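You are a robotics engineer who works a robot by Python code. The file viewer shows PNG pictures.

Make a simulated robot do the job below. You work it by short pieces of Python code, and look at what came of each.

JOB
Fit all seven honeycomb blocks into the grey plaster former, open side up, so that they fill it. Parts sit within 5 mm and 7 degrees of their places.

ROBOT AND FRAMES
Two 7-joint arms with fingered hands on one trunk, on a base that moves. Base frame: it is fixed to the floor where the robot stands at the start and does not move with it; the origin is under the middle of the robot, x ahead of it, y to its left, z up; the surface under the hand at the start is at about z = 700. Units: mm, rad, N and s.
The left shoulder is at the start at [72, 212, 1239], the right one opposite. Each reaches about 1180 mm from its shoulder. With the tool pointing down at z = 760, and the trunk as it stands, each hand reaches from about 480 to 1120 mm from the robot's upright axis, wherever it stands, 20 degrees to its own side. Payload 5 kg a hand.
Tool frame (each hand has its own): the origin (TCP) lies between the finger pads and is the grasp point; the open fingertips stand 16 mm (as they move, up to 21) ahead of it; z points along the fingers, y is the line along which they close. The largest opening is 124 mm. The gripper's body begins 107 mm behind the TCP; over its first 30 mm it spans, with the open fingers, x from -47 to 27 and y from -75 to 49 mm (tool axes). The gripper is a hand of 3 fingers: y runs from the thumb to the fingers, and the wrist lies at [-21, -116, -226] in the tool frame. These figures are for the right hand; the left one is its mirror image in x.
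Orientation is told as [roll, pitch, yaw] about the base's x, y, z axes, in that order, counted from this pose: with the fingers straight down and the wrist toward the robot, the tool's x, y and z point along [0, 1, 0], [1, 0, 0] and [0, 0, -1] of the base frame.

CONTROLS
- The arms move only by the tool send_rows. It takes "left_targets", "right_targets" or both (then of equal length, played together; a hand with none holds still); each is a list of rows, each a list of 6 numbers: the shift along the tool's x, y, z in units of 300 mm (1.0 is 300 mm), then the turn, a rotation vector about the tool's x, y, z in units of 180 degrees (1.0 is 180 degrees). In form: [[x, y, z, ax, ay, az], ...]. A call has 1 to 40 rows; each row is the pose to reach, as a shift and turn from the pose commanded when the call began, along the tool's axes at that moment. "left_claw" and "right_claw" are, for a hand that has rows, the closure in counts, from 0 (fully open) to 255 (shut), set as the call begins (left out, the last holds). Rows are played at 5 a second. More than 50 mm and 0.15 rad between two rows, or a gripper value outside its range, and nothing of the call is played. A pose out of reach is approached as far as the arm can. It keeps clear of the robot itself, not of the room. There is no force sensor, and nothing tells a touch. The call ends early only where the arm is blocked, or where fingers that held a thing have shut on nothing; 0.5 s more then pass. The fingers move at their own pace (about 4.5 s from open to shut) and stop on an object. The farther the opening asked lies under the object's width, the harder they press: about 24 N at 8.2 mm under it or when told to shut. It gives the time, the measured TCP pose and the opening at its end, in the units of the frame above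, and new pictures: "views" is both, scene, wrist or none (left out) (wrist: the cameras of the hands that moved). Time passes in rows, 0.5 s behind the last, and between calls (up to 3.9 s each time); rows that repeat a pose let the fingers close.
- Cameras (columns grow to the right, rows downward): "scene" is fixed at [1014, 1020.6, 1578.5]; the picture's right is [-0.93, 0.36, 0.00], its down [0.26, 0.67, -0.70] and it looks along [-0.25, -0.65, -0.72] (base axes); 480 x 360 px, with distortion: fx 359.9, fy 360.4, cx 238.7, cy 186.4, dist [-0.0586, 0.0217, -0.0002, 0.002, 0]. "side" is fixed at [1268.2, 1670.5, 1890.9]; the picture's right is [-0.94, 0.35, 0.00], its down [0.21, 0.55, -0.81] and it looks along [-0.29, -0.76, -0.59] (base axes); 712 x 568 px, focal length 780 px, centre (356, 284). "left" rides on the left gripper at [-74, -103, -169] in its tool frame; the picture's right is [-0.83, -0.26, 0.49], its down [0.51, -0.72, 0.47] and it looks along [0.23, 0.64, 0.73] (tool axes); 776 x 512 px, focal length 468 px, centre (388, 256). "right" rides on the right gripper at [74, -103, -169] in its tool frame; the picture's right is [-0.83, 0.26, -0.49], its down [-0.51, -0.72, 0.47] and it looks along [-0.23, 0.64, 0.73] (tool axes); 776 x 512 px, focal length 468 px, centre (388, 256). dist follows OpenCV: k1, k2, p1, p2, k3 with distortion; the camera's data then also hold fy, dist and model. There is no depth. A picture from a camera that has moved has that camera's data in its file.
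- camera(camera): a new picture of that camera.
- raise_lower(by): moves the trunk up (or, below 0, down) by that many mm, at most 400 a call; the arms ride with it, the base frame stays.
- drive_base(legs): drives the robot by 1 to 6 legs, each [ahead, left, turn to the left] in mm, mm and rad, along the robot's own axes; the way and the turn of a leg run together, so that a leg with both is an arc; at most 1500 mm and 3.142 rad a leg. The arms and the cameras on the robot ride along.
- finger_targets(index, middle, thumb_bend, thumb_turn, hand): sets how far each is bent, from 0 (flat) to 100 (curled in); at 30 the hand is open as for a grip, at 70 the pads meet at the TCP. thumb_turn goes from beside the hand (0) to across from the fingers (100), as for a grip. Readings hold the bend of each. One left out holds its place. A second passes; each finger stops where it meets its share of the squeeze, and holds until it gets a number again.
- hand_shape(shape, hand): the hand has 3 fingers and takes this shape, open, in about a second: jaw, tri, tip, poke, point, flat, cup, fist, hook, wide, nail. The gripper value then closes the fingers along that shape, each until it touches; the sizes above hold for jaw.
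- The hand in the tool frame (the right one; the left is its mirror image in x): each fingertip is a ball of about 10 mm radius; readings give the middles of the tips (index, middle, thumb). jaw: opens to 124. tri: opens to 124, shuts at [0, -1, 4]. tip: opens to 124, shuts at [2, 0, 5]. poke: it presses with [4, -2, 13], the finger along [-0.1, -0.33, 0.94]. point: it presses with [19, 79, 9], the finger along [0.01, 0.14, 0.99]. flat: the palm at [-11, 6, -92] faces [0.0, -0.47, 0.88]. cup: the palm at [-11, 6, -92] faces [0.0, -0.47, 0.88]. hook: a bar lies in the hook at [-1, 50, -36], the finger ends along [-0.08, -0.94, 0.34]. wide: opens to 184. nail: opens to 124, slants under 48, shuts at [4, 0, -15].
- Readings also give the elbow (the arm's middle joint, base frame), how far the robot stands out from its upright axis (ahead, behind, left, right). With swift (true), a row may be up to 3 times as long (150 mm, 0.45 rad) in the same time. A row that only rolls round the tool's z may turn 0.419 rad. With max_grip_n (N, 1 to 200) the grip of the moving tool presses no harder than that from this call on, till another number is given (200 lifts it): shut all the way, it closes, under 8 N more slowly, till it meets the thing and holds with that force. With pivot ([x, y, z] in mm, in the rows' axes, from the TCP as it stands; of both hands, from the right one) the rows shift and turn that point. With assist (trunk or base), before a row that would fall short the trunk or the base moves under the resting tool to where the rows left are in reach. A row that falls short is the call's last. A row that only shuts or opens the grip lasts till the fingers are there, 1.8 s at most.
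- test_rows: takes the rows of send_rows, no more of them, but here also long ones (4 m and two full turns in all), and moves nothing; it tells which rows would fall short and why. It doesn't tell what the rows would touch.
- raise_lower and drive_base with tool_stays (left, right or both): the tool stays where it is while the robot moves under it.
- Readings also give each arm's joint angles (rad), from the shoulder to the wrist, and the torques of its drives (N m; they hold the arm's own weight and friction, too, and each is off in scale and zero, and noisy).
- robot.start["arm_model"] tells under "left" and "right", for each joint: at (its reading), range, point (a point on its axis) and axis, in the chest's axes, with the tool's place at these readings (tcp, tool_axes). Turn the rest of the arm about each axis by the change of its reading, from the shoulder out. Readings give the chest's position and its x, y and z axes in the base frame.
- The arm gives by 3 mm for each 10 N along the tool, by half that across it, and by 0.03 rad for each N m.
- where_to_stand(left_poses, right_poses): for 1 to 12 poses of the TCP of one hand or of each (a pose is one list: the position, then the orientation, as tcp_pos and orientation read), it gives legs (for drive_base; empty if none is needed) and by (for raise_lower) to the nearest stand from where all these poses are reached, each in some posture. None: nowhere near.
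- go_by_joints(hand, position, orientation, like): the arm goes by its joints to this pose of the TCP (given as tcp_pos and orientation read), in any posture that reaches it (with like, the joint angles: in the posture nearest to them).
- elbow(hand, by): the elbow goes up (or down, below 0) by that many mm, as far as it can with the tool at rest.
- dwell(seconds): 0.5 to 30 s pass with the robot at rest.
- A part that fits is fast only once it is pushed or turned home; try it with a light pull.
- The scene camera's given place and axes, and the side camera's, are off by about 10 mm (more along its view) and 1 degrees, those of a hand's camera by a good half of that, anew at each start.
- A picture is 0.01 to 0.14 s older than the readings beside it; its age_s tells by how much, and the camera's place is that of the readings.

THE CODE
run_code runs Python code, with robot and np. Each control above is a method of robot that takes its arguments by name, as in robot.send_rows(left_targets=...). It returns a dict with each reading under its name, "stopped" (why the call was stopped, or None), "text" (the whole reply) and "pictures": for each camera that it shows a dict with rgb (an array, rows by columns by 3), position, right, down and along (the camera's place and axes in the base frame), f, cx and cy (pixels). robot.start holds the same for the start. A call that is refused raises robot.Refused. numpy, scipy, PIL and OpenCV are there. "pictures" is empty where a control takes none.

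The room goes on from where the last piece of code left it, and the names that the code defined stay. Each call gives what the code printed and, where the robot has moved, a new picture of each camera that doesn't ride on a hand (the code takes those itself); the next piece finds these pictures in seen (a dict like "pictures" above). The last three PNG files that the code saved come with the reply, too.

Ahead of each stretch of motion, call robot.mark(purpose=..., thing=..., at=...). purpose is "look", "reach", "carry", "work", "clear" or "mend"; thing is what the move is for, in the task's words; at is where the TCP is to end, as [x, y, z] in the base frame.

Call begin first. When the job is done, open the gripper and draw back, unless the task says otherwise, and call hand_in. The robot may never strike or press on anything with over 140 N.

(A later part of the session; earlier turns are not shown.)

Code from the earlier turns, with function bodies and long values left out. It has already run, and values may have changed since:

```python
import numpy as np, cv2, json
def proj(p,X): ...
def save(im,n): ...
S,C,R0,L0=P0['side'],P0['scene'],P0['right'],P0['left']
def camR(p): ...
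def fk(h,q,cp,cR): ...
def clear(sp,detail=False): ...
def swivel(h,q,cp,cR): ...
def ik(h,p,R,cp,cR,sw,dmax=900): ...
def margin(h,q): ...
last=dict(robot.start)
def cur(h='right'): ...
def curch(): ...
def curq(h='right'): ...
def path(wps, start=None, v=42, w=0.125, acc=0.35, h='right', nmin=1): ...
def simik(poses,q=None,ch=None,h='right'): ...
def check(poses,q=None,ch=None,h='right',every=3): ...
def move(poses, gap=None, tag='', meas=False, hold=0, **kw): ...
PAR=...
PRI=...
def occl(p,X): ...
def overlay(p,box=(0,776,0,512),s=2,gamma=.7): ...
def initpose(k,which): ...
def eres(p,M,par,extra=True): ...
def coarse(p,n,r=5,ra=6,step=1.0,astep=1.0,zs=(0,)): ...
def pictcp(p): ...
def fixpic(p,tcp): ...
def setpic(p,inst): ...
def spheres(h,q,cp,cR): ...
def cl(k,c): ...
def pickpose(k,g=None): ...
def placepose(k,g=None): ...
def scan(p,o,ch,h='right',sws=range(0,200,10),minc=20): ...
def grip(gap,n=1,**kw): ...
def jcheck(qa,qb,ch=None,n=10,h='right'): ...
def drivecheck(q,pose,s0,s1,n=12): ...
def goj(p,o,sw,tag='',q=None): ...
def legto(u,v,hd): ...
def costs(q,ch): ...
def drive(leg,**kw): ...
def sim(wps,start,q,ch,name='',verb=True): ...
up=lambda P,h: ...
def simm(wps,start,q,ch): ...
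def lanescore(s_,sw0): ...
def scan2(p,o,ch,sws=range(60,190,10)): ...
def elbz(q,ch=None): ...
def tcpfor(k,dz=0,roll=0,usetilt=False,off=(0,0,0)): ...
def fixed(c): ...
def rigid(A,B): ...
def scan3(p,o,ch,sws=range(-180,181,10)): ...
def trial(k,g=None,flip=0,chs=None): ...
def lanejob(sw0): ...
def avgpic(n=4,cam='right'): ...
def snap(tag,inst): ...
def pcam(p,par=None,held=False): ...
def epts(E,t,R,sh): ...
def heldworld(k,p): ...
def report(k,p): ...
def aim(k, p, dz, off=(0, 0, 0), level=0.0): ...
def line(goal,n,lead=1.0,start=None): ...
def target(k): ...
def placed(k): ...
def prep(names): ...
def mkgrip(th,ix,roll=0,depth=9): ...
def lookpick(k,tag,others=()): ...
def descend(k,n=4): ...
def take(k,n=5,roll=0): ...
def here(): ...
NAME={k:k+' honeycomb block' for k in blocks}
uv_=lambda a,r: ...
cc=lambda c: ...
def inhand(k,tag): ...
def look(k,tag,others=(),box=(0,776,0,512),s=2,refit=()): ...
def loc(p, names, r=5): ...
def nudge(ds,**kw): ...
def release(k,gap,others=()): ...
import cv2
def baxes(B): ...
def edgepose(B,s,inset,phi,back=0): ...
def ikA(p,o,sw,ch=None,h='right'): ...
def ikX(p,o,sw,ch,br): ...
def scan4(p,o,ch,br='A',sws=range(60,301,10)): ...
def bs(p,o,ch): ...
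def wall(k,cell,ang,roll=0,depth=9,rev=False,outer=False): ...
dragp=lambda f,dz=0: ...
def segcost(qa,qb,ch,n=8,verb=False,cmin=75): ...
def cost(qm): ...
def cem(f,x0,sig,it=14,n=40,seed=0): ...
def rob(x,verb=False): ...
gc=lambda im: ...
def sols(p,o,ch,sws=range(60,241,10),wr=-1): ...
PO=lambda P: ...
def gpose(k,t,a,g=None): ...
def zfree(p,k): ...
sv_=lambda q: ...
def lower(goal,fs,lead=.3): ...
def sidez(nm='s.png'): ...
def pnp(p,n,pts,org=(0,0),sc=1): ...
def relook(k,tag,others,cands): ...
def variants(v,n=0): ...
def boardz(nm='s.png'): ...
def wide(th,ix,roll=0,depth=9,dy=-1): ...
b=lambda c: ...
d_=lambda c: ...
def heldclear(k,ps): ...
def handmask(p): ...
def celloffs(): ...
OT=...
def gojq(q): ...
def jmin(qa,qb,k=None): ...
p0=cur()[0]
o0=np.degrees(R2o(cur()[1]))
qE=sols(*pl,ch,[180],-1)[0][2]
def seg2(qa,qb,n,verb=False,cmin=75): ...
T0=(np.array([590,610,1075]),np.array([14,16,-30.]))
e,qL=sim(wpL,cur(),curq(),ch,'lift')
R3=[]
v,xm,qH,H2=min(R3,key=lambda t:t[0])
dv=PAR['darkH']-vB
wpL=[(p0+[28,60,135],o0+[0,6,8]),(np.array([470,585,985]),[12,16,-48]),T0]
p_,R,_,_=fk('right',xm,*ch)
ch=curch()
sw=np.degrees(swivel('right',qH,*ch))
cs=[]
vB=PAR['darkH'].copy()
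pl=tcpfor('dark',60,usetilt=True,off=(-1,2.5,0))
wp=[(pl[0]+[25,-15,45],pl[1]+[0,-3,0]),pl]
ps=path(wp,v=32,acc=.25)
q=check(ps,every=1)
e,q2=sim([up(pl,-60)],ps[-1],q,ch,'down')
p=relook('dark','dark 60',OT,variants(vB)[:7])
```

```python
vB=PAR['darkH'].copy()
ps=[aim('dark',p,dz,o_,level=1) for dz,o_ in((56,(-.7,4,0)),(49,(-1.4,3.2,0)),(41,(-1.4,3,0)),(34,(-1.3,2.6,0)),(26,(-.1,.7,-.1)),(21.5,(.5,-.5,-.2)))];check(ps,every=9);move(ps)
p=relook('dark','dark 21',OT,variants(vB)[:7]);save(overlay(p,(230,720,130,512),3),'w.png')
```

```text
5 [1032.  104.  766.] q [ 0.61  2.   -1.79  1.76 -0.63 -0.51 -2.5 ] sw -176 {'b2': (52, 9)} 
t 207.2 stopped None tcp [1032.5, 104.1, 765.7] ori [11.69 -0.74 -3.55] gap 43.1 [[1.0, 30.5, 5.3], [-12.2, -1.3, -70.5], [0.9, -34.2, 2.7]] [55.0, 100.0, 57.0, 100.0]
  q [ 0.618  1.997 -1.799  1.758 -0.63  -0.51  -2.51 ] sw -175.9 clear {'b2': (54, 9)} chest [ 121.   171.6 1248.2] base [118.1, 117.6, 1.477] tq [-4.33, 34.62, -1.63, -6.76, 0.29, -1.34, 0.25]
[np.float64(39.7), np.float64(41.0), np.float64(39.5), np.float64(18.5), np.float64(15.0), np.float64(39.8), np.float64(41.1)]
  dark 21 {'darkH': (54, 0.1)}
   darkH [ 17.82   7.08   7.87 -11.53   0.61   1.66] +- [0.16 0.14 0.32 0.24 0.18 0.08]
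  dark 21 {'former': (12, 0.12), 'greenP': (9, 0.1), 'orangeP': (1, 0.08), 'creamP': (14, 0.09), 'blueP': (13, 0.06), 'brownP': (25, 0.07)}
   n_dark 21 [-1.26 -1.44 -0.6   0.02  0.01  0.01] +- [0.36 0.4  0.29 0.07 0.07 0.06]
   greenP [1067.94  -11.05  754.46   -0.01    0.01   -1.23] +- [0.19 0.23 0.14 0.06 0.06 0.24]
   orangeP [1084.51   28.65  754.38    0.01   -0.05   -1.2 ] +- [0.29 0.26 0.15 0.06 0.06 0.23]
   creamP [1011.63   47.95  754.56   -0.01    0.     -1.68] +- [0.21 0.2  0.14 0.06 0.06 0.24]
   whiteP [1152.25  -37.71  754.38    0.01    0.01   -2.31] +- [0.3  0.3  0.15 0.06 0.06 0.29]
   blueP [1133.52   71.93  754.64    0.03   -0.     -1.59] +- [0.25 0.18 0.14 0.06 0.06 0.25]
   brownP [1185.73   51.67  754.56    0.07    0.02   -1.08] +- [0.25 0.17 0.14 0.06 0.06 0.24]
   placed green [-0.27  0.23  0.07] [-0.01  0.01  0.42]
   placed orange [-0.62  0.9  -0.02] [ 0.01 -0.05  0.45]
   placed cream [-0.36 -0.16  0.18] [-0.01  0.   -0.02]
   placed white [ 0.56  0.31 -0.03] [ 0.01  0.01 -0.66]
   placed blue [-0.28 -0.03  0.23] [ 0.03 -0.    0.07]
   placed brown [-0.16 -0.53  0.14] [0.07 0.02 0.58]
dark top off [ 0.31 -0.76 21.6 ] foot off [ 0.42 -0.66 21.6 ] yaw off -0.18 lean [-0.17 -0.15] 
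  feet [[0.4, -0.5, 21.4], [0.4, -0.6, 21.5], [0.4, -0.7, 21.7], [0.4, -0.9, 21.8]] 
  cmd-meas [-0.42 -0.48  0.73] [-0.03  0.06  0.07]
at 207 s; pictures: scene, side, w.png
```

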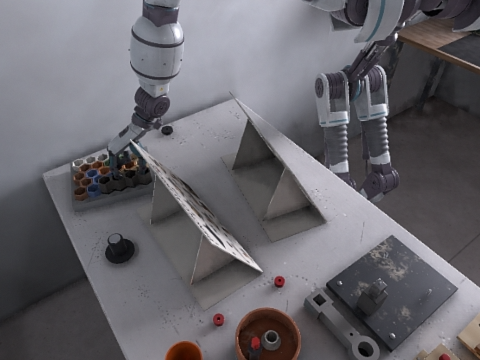

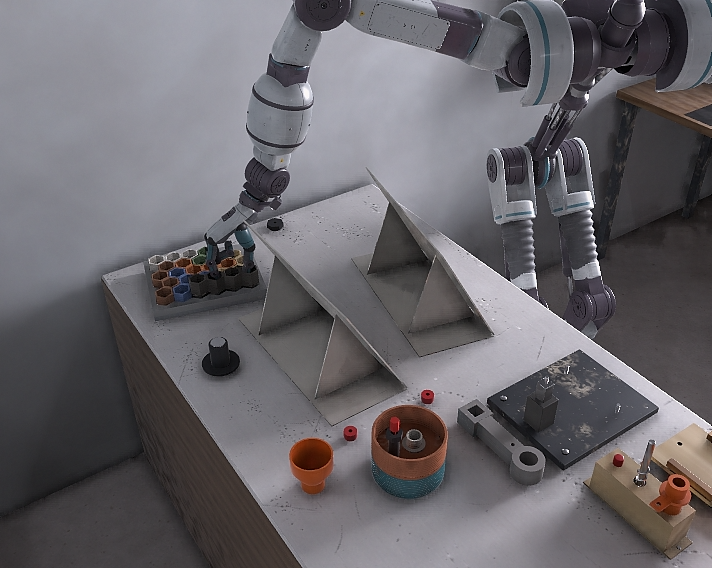

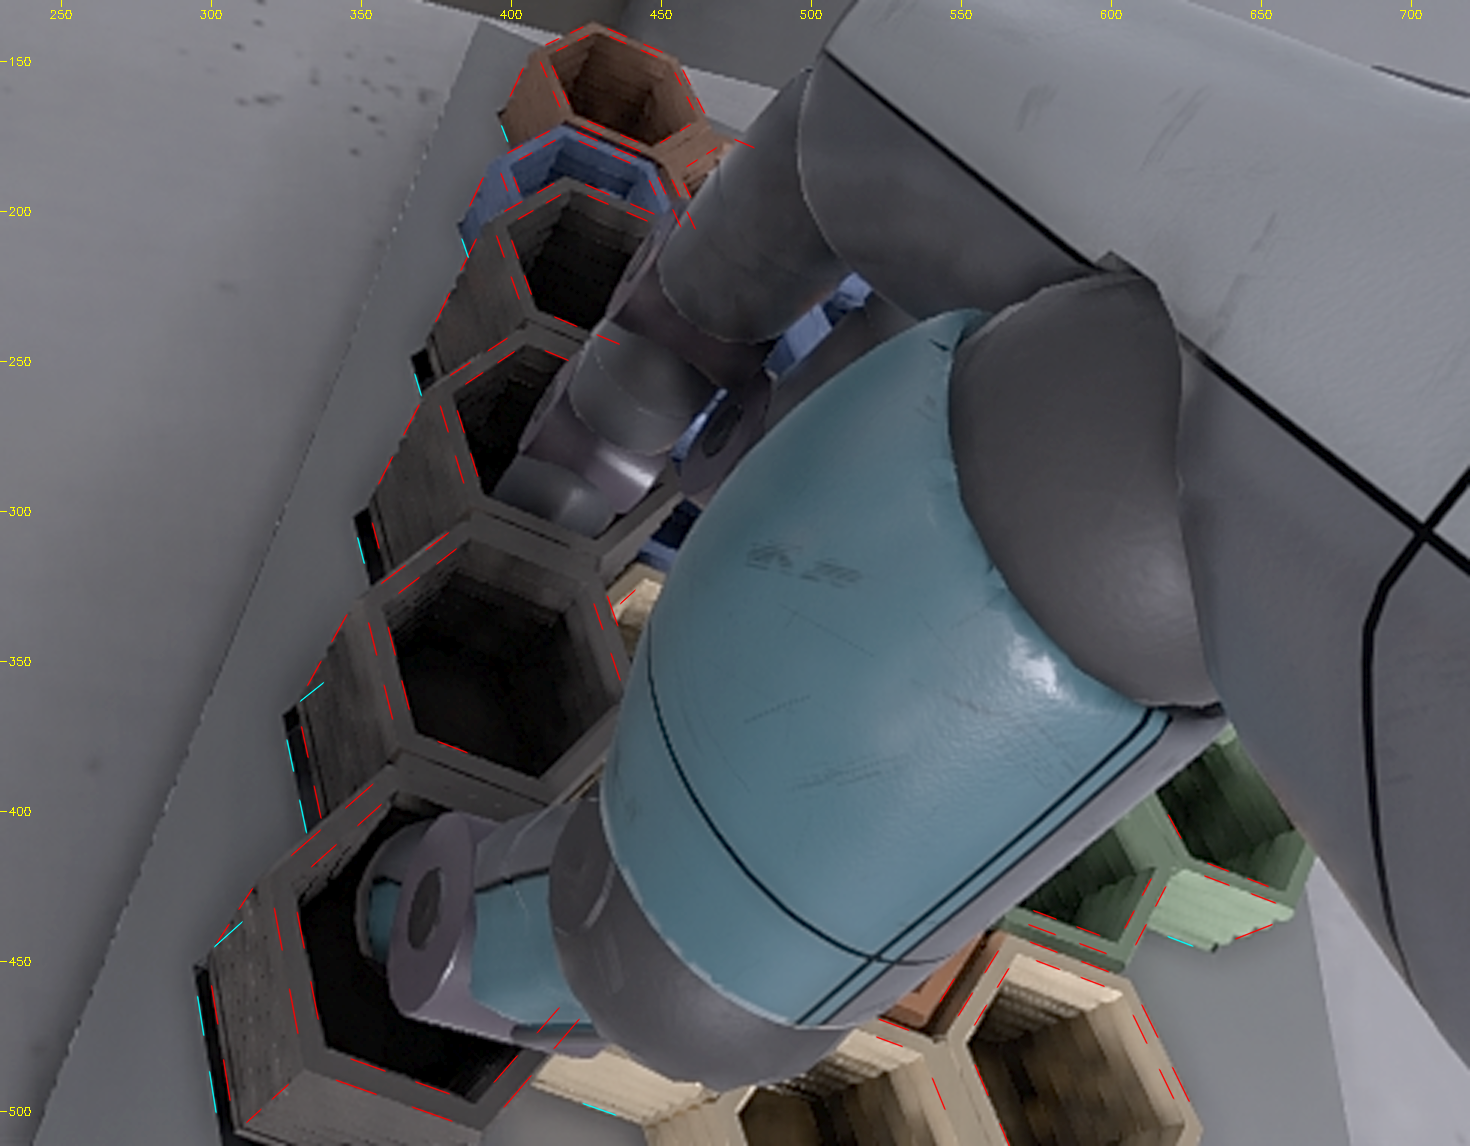

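```python
vB=PAR['darkH'].copy()
move(lower(aim('dark',p,11.5,(.5,-.55,-.18)),(.3,.7,1.0),.3))
p=relook('dark','dark 11',OT,variants(vB)[:7]);save(overlay(p,(230,720,130,512),3),'w.png')
```

```text
t 208.3 stopped None tcp [1033.4, 104.5, 757.0] ori [11.69 -0.74 -3.55] gap 43.1 [[1.0, 30.5, 5.3], [-12.2, -1.3, -70.5], [0.9, -34.2, 2.7]] [55.0, 100.0, 57.0, 100.0]
  q [ 0.613  1.976 -1.798  1.745 -0.621 -0.518 -2.512] sw -175.5 clear {'b2': (48, 9)} chest [ 121.1  171.6 1248.2] base [118.1, 117.6, 1.477] tq [-3.96, 33.5, -1.47, -7.1, 0.43, -1.38, 0.2]
[np.float64(36.3), np.float64(21.5), np.float64(35.6), np.float64(17.2), np.float64(16.5), np.float64(36.2), np.float64(36.3)]
  dark 11 {'darkH': (51, 0.1)}
   darkH [ 17.97   7.07   7.77 -11.7    0.56   1.66] +- [0.16 0.14 0.34 0.27 0.19 0.08]
  dark 11 {'former': (10, 0.09), 'greenP': (8, 0.27), 'orangeP': (1, 0.11), 'creamP': (14, 0.13), 'blueP': (15, 0.06), 'brownP': (27, 0.08)}
   n_dark 11 [-1.76 -0.4  -0.16 -0.02  0.02  0.03] +- [0.35 0.4  0.28 0.07 0.07 0.06]
   greenP [1067.92  -11.03  754.45   -0.02    0.01   -1.08] +- [0.21 0.23 0.14 0.06 0.06 0.27]
   orangeP [1084.5    28.64  754.38    0.01   -0.05   -1.18] +- [0.29 0.26 0.15 0.06 0.06 0.23]
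   creamP [1011.68   47.9   754.56   -0.01    0.     -1.64] +- [0.19 0.2  0.14 0.06 0.06 0.22]
   whiteP [1152.25  -37.71  754.38    0.01    0.01   -2.31] +- [0.3  0.3  0.15 0.06 0.06 0.29]
   blueP [1133.55   71.98  754.64    0.03   -0.     -1.6 ] +- [0.25 0.18 0.14 0.06 0.06 0.25]
   brownP [1185.76   51.68  754.58    0.07    0.02   -1.06] +- [0.25 0.17 0.14 0.06 0.06 0.24]
   placed green [-0.29  0.25  0.06] [-0.02  0.01  0.58]
   placed orange [-0.63  0.88 -0.02] [ 0.01 -0.05  0.47]
   placed cream [-0.32 -0.21  0.18] [-0.01  0.    0.01]
   placed white [ 0.56  0.31 -0.03] [ 0.01  0.01 -0.66]
   placed blue [-0.25  0.03  0.23] [ 0.03 -0.    0.05]
   placed brown [-0.14 -0.53  0.15] [0.07 0.02 0.59]
dark top off [ 0.67 -0.39 11.66] foot off [ 0.79 -0.41 11.66] yaw off -0.22 lean [-0.18  0.03] 
  feet [[0.8, -0.2, 11.5], [0.8, -0.3, 11.6], [0.8, -0.5, 11.7], [0.8, -0.7, 11.9]] 
  cmd-meas [-1.24 -0.77 -0.67] [-0.03  0.06  0.06]
at 208 s; pictures: scene, side, w.png
```

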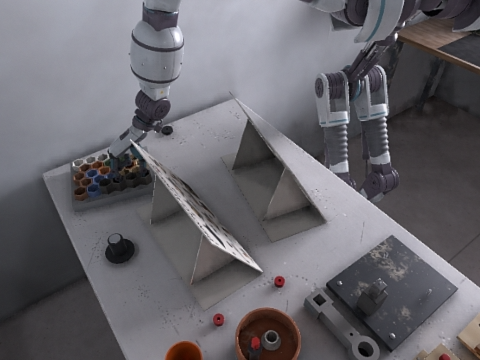

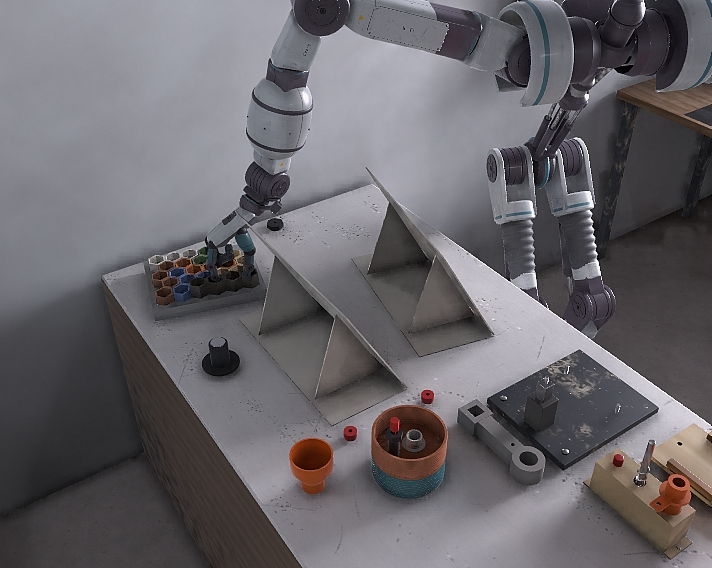

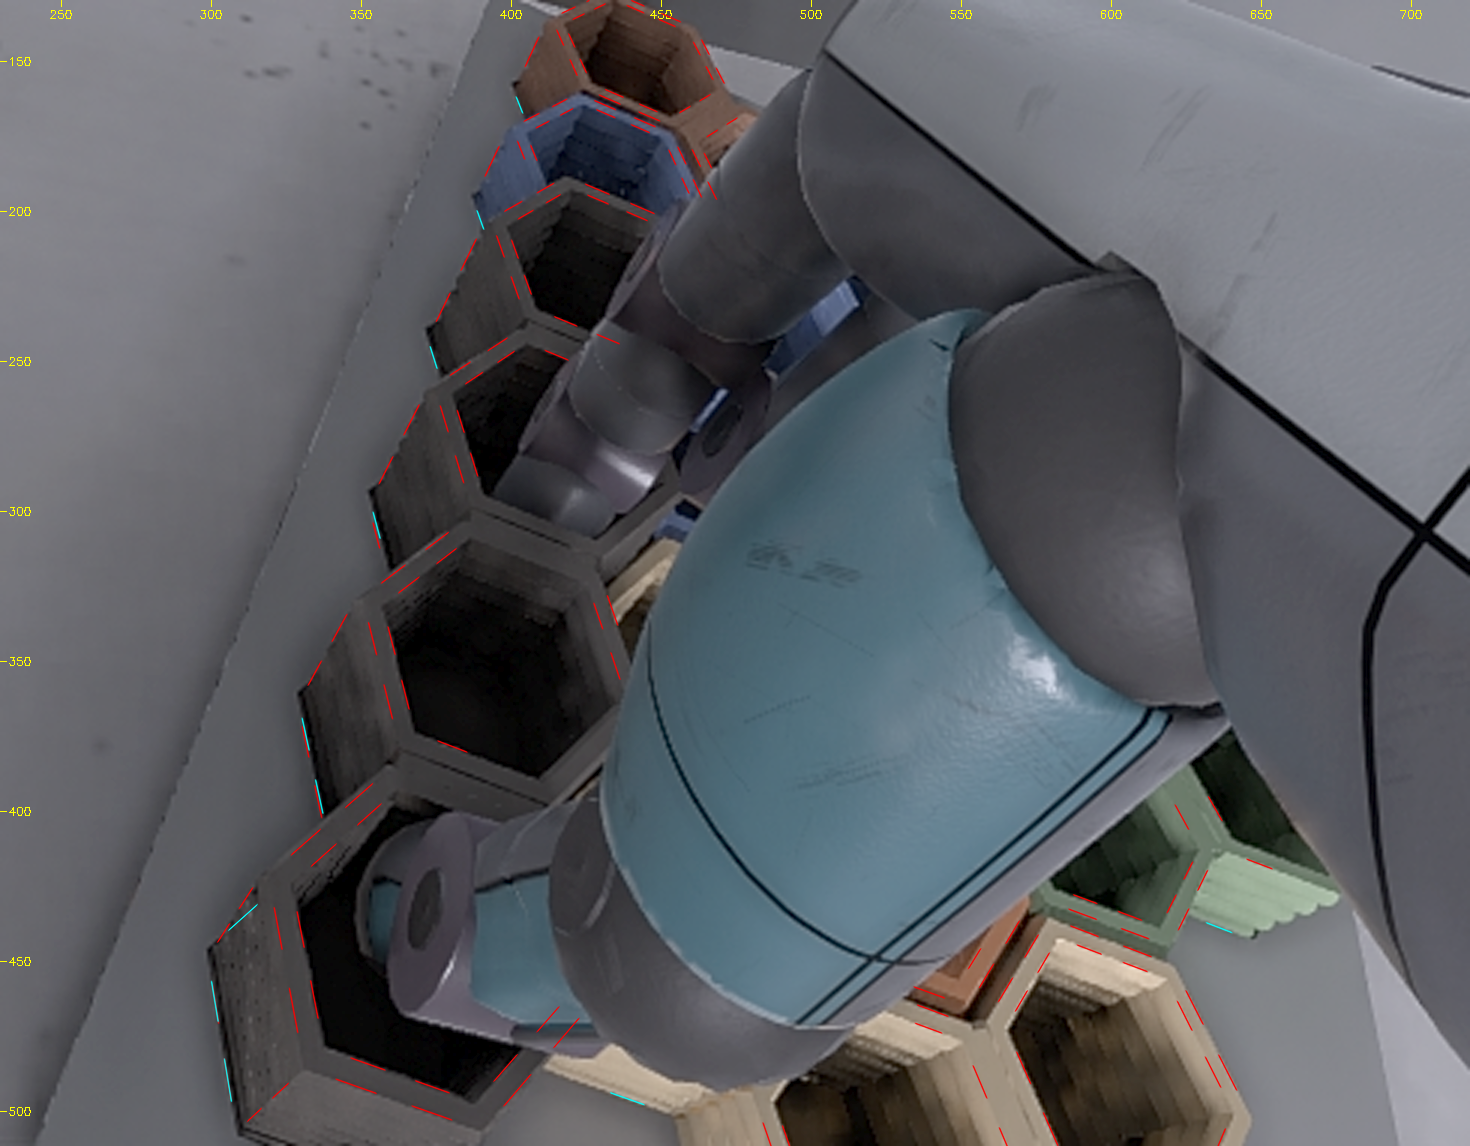

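```python
vB=PAR['darkH'].copy()
move(lower(aim('dark',p,-.8,(.1,-.15,0)),(.35,.75,1.0),.6))
p=relook('dark','dark in',OT,variants(vB)[:7]);D=report('dark',p)
if np.abs(D[:,2]).max()<1.6:
    p=release('dark',59,OT);OT=OT+['darkP']
    nudge([(0,0,10),(0,-4,32),(0,-10,55)])
    for END in((np.array([930,-20,940]),np.array([0,-5,-20.])),(np.array([900,-10,960]),np.array([5,-10,-20.]))):
        wp=[(np.array([1015,60,860]),[10,-2,-8]),END];e,q=sim(wp,cur(),curq(),curch(),'back')
        Rc=camR(p);tp,tR=p['tcp'];c2=dict(p);Dm=e[1]@tR.T
        for k_ in('right','down','along'): c2[k_]=Dm@np.array(p[k_])
        c2['position']=e[0]+Dm@(np.array(p['position'])-tp);print(proj(c2,np.array([target(k_[:-1])[0] for k_ in OT])).round(0).tolist())
save(overlay(p),'w.png')
```

```text
t 209.1 stopped None tcp [1033.1, 103.7, 746.2] ori [11.75 -0.69 -3.04] gap 43.0 [[1.0, 30.5, 5.3], [-12.2, -1.3, -70.5], [0.9, -34.2, 2.7]] [55.0, 100.0, 57.0, 100.0]
  q [ 0.611  1.953 -1.801  1.728 -0.632 -0.527 -2.506] sw -175.1 clear {'b2': (43, 9)} chest [ 121.2  171.6 1248.2] base [118.1, 117.6, 1.477] tq [-3.91, 32.49, -2.33, -6.34, 0.27, -0.92, 0.09]
[np.float64(35.3), np.float64(15.7), np.float64(18.8), np.float64(15.3), np.float64(21.0), np.float64(35.5), np.float64(35.2)]
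  dark in {'darkH': (43, 0.06)}
   darkH [ 17.82   7.16   7.92 -11.72   0.79   1.37] +- [0.18 0.15 0.35 0.37 0.2  0.09]
  dark in {'former': (10, 0.1), 'greenP': (7, 0.2), 'orangeP': (3, 0.29), 'creamP': (15, 0.09), 'blueP': (22, 0.09), 'brownP': (25, 0.08)}
   n_dark in [-3.31 -0.8   0.17 -0.02  0.01 -0.01] +- [0.33 0.37 0.3  0.07 0.07 0.06]
   greenP [1067.86  -11.03  754.44   -0.02    0.01   -1.04] +- [0.2  0.23 0.14 0.06 0.06 0.27]
   orangeP [1084.53   28.68  754.37    0.01   -0.05   -1.26] +- [0.28 0.25 0.15 0.06 0.06 0.23]
   creamP [1011.72   47.85  754.57   -0.01    0.01   -1.63] +- [0.19 0.2  0.14 0.06 0.06 0.21]
   whiteP [1152.25  -37.71  754.38    0.01    0.01   -2.31] +- [0.3  0.3  0.15 0.06 0.06 0.29]
   blueP [1133.59   71.97  754.65    0.03   -0.     -1.62] +- [0.24 0.18 0.14 0.06 0.06 0.25]
   brownP [1185.77   51.74  754.58    0.07    0.02   -1.14] +- [0.26 0.18 0.14 0.06 0.06 0.24]
   placed green [-0.34  0.25  0.05] [-0.02  0.01  0.61]
   placed orange [-0.61  0.93 -0.02] [ 0.01 -0.05  0.39]
   placed cream [-0.28 -0.26  0.19] [-0.01  0.01  0.02]
   placed white [ 0.56  0.31 -0.03] [ 0.01  0.01 -0.66]
   placed blue [-0.22  0.02  0.24] [ 0.03 -0.    0.03]
   placed brown [-0.12 -0.47  0.15] [0.07 0.02 0.51]
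dark top off [0.35 0.6  0.49] foot off [0.28 0.61 0.49] yaw off 0.07 lean [ 0.12 -0.01] 
  feet [[0.3, 0.5, 0.6], [0.3, 0.6, 0.5], [0.3, 0.6, 0.4], [0.3, 0.7, 0.4]] 
  cmd-meas [-1.61  0.22 -2.33] [-0.09  0.   -0.24]
dark top off [0.35 0.6  0.49] foot off [0.28 0.61 0.49] yaw off 0.07 lean [ 0.12 -0.01] 
  feet [[0.3, 0.5, 0.6], [0.3, 0.6, 0.5], [0.3, 0.6, 0.4], [0.3, 0.7, 0.4]] 
  cmd-meas [-1.61  0.22 -2.33] [-0.09  0.   -0.24]
t 210.6 stopped None tcp [1032.1, 104.5, 743.9] ori [11.75 -0.8  -3.09] gap 58.9 [[-0.8, 38.7, 5.5], [-11.5, -4.1, -58.4], [0.3, -41.0, 4.2]] [50.0, 94.0, 51.0, 100.0]
  q [ 0.609  1.95  -1.799  1.728 -0.627 -0.532 -2.508] sw -175.0 clear {'b2': (43, 9)} chest [ 120.9  171.6 1248.2] base [118.1, 117.6, 1.477] tq [-4.23, 34.08, -1.95, -6.15, 0.2, -1.05, 0.18]
  dark rel {'darkP': (42, 0.11), 'former': (8, 0.13), 'greenP': (6, 0.3), 'orangeP': (3, 0.28), 'creamP': (15, 0.09), 'blueP': (22, 0.06), 'brownP': (25, 0.05)}
   n_dark rel [-2.41 -1.05 -0.05 -0.03  0.   -0.03] +- [0.32 0.39 0.27 0.07 0.07 0.06]
   darkP [1050.79  110.17  754.56   -0.01   -0.02   -1.75] +- [0.23 0.13 0.23 0.11 0.09 0.09]
   greenP [1067.84  -10.97  754.42   -0.02    0.     -1.08] +- [0.21 0.23 0.14 0.06 0.06 0.27]
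   orangeP [1084.53   28.68  754.37    0.01   -0.05   -1.24] +- [0.28 0.25 0.15 0.06 0.06 0.23]
   creamP [1011.68   47.99  754.55   -0.01    0.     -1.66] +- [0.2  0.21 0.14 0.06 0.06 0.21]
   whiteP [1152.25  -37.71  754.38    0.01    0.01   -2.31] +- [0.3  0.3  0.15 0.06 0.06 0.29]
   blueP [1133.55   71.93  754.65    0.03   -0.     -1.61] +- [0.24 0.18 0.14 0.06 0.06 0.25]
   brownP [1185.73   51.7   754.57    0.07    0.02   -1.13] +- [0.26 0.18 0.14 0.06 0.06 0.24]
   placed dark [ 0.12 -0.67  0.16] [-0.01 -0.02 -0.09]
   placed green [-0.37  0.31  0.03] [-0.02  0.    0.58]
   placed orange [-0.61  0.93 -0.02] [ 0.01 -0.05  0.42]
   placed cream [-0.32 -0.12  0.17] [-0.01  0.   -0.01]
   placed white [ 0.56  0.31 -0.03] [ 0.01  0.01 -0.66]
   placed blue [-0.25 -0.03  0.24] [ 0.03 -0.    0.04]
   placed brown [-0.16 -0.51  0.14] [0.07 0.02 0.52]
t 211.7 stopped None tcp [1031.2, 94.4, 799.9] ori [11.75 -0.8  -3.09] gap 59.4 [[-0.8, 38.7, 5.5], [-12.1, -5.8, -57.2], [0.3, -41.0, 4.2]] [50.0, 93.0, 51.0, 100.0]
  q [ 0.642  2.063 -1.822  1.789 -0.693 -0.485 -2.477] sw -176.6 clear {'b2': (75, 9)} chest [ 120.6  171.9 1247.5] base [118.0, 117.6, 1.477] tq [-4.02, 33.44, -1.25, -6.5, 0.16, -1.08, 0.24]
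back          n=7 sw -176..-161->-161 j2 2.09..2.36 j4min 1.81 marg j2:0.20 dq 0.08 {} [ 0.33  2.36 -1.82  2.16 -0.39 -0.53 -2.54] 
[[264.0, 288.0], [221.0, 261.0], [180.0, 335.0], [296.0, 222.0], [176.0, 203.0], [208.0, 169.0], [99.0, 272.0]]
back          n=8 sw -176..-163->-163 j2 2.09..2.41 j4min 1.81 marg j2:0.16 dq 0.09 {} [ 0.38  2.41 -1.88  2.28 -0.39 -0.73 -2.56] 
[[275.0, 306.0], [235.0, 284.0], [201.0, 349.0], [301.0, 249.0], [193.0, 236.0], [220.0, 206.0], [128.0, 297.0]]
at 212 s; pictures: scene, side, w.png
```

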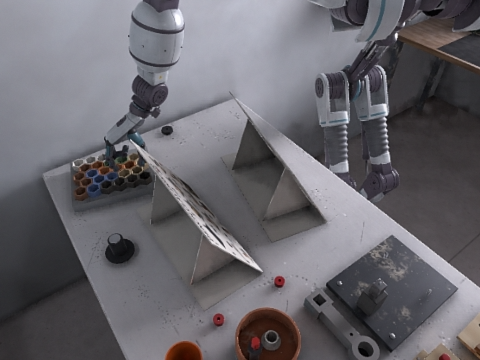

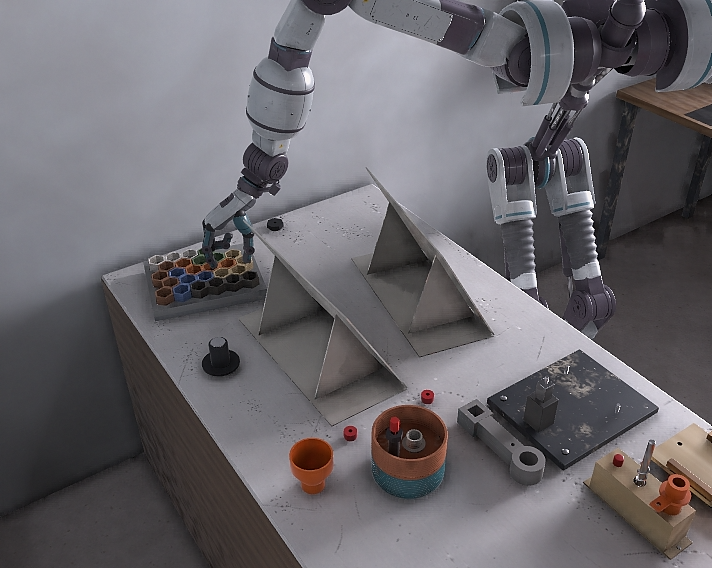

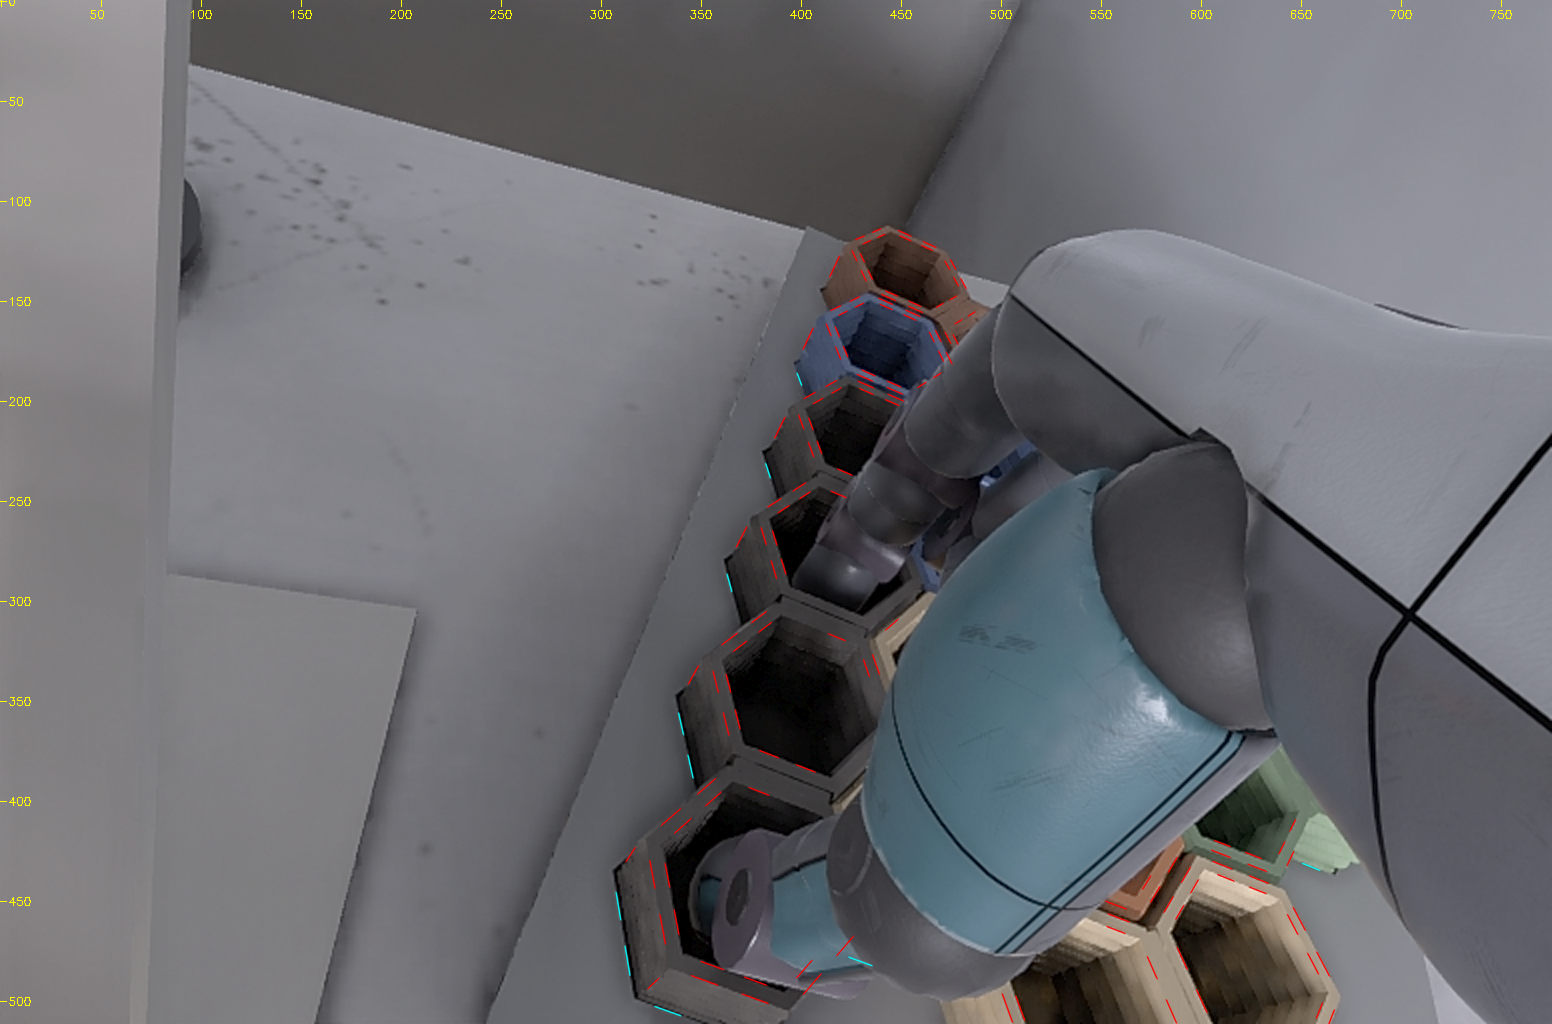

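```python
END=(np.array([930,-15,945]),np.array([3,-3,-18.]));wp=[(np.array([1015,60,860]),[10,-2,-8]),END]
robot.mark(purpose='clear',thing=NAME['dark'],at=END[0].tolist())
ps=path(wp,v=28);check(ps,every=4);move(ps,gap=124,meas=True)
p=snap('final',['former']+OT);PRI['n_final']=(np.zeros(6),np.array([3,3,3,.002,.002,.002]))
for n_ in OT: PRI[n_]=(PAR[n_].copy(),np.array([1,1,.7,.015,.015,.02]))
loc(p,['former']+OT);celloffs()
save(cv2.resize(np.clip(p['rgb'][100:440,20:420],0,255).astype(np.uint8),None,fx=3.2,fy=3.2,interpolation=cv2.INTER_CUBIC),'w.png')
pS=fixed('S');save(np.hstack([cv2.resize(np.clip(im[140:568,90:712],0,255).astype(np.uint8),None,fx=1.5,fy=1.5,interpolation=cv2.INTER_CUBIC) for im in(S['rgb'],pS['rgb'])]),'s.png')
```

```text
0 [1030.   90.  809.] q [ 0.64  2.08 -1.82  1.8  -0.69 -0.48 -2.48] sw -176 {'b2': (81, 9)} 
   3 [1011.   54.  868.] q [ 0.58  2.21 -1.83  1.91 -0.62 -0.48 -2.48] sw -174 {} 
   7 [953.   1. 931.] q [ 0.47  2.35 -1.86  2.09 -0.54 -0.49 -2.49] sw -168 {} 
   9 [930. -15. 945.] q [ 0.44  2.39 -1.88  2.14 -0.51 -0.5  -2.5 ] sw -166 {} 
t 214.2 stopped None tcp [931.0, -14.1, 944.5] ori [  2.81  -3.04 -18.11] gap 111.7 [[0.0, 70.9, 2.3], [-12.1, -5.8, -57.2], [-0.5, -72.2, 2.0]] [31.0, 93.0, 33.0, 97.0]
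  q [ 0.433  2.388 -1.878  2.147 -0.499 -0.501 -2.506] sw -165.6 clear {} chest [ 121.2  170.8 1249.2] base [118.1, 117.6, 1.477] tq [-4.95, 27.05, -3.66, -7.03, 0.31, -1.04, 0.24]
  final {'former': (32, 0.11), 'greenP': (62, 0.18), 'orangeP': (82, 0.17), 'creamP': (89, 0.16), 'whiteP': (66, 0.15), 'blueP': (79, 0.15), 'brownP': (80, 0.13), 'darkP': (83, 0.21)}
   n_final [ 0.76 -0.45 -1.3  -0.01  0.    0.01] +- [0.75 0.75 0.45 0.09 0.1  0.07]
   greenP [1067.95  -10.49  754.26   -0.2    -0.09   -0.9 ] +- [0.39 0.23 0.59 0.43 0.37 0.26]
   orangeP [1085.14   28.23  754.64    0.28   -0.04   -1.81] +- [0.4  0.17 0.59 0.44 0.27 0.14]
   creamP [1011.74   48.17  754.71    0.15   -0.04   -1.65] +- [0.25 0.15 0.53 0.36 0.32 0.16]
   whiteP [1151.84  -38.17  754.37   -0.17   -0.01   -1.78] +- [0.52 0.29 0.58 0.54 0.28 0.19]
   blueP [1133.62   71.74  754.65   -0.04    0.03   -1.86] +- [0.44 0.17 0.55 0.29 0.28 0.17]
   brownP [1185.86   51.44  754.53    0.01    0.19   -1.19] +- [0.47 0.22 0.52 0.33 0.34 0.31]
   darkP [1051.04  110.15  754.26    0.42   -0.1    -1.83] +- [0.33 0.15 0.58 0.46 0.25 0.1 ]
   placed green [-0.25  0.79 -0.13] [-0.2  -0.09  0.75]
   placed orange [0.   0.47 0.25] [ 0.28 -0.04 -0.16]
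   placed cream [-0.26  0.06  0.33] [ 0.15 -0.04  0.01]
   placed white [ 0.15 -0.15 -0.04] [-0.17 -0.01 -0.12]
   placed blue [-0.18 -0.21  0.24] [-0.04  0.03 -0.21]
   placed brown [-0.03 -0.77  0.11] [0.01 0.19 0.47]
   placed dark [ 0.36 -0.69 -0.13] [ 0.42 -0.1  -0.18]
   green [[-0.4, 0.5], [-0.4, 1.1], [0.1, 0.8]]
   orange [[0.0, 0.6], [0.0, 0.5], [0.0, 0.4], [-0.1, 0.3]]
   cream [[-0.3, 0.1], [-0.3, 0.1], [-0.3, 0.1], [-0.3, 0.1]]
   white [[0.2, -0.1], [0.1, -0.2], [0.1, -0.2]]
   blue [[-0.1, -0.3], [-0.2, -0.1], [-0.2, -0.2], [-0.3, -0.3]]
   brown [[-0.5, -0.7], [-0.2, -0.9], [0.1, -0.7], [0.4, -0.9]]
   dark [[0.4, -0.5], [0.4, -0.6], [0.4, -0.8], [0.4, -0.9]]
at 216 s; pictures: scene, side, w.png, s.png
```

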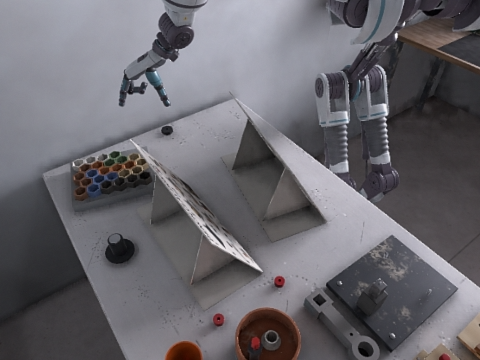

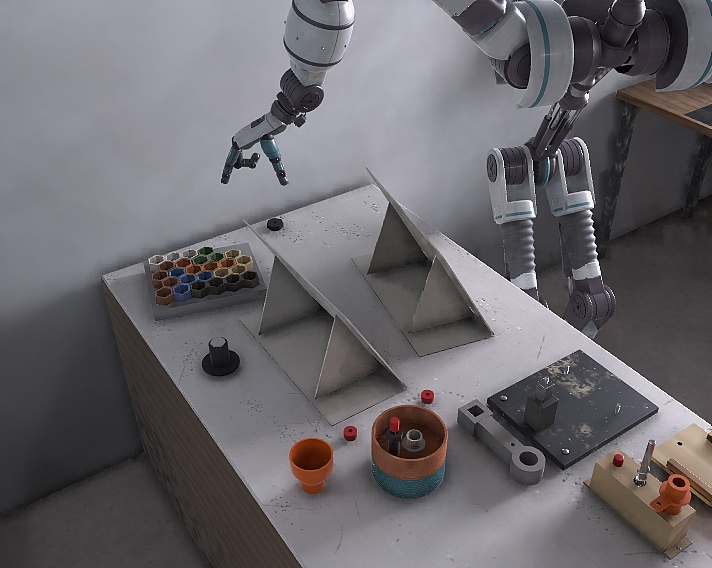

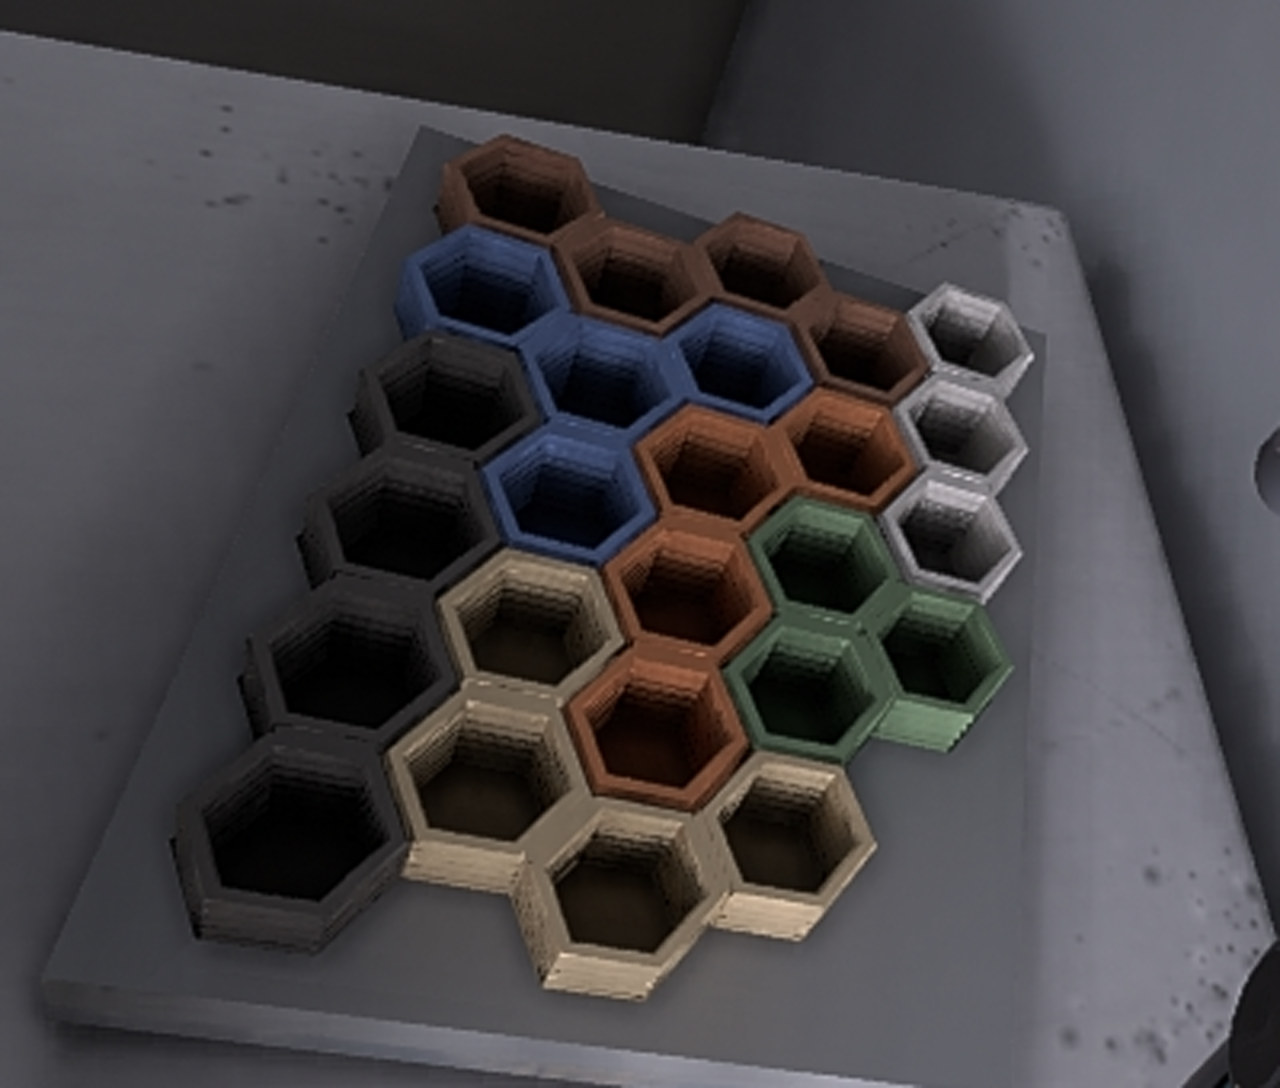

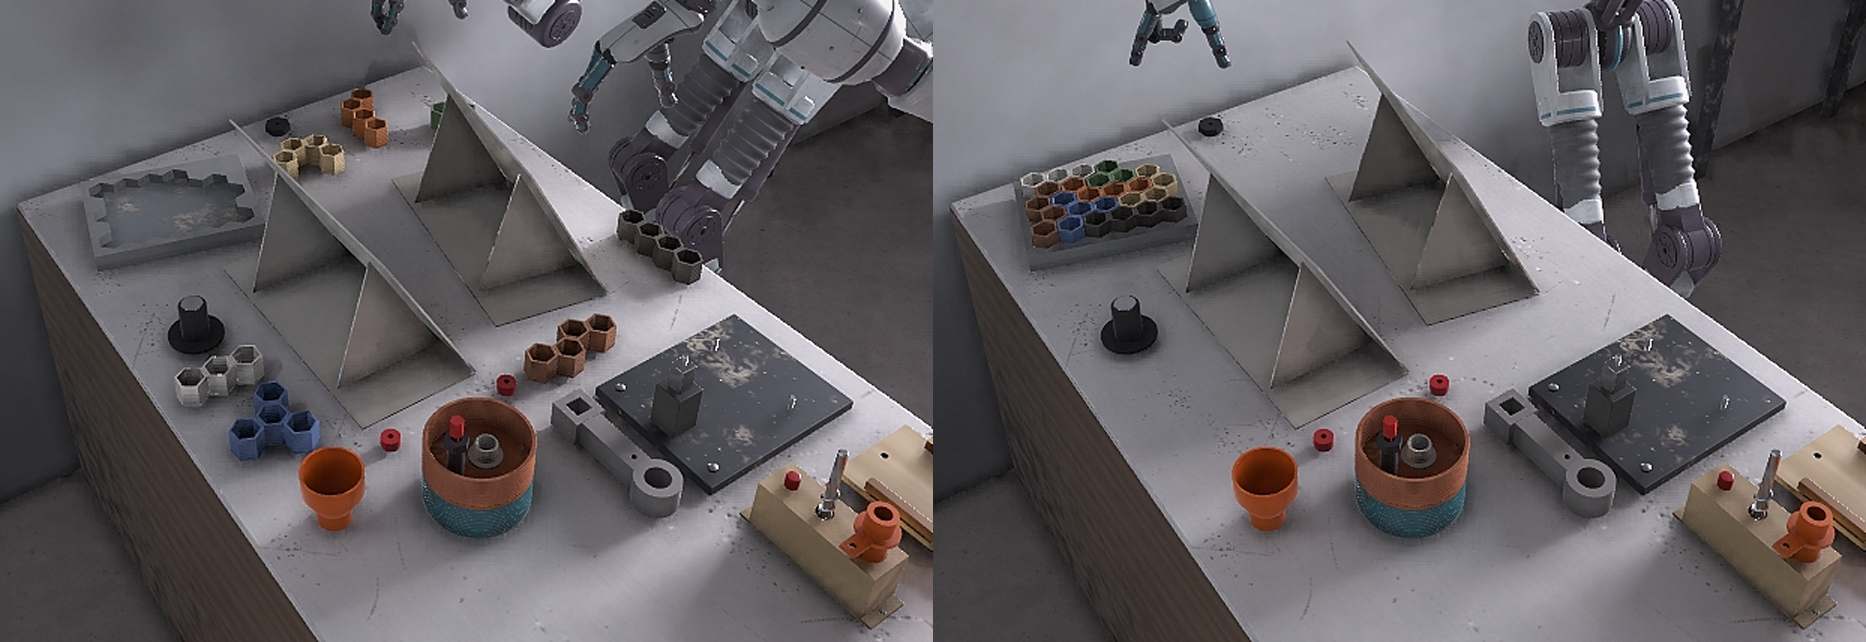

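Request:
hand_in()

```text
Handed in.
```

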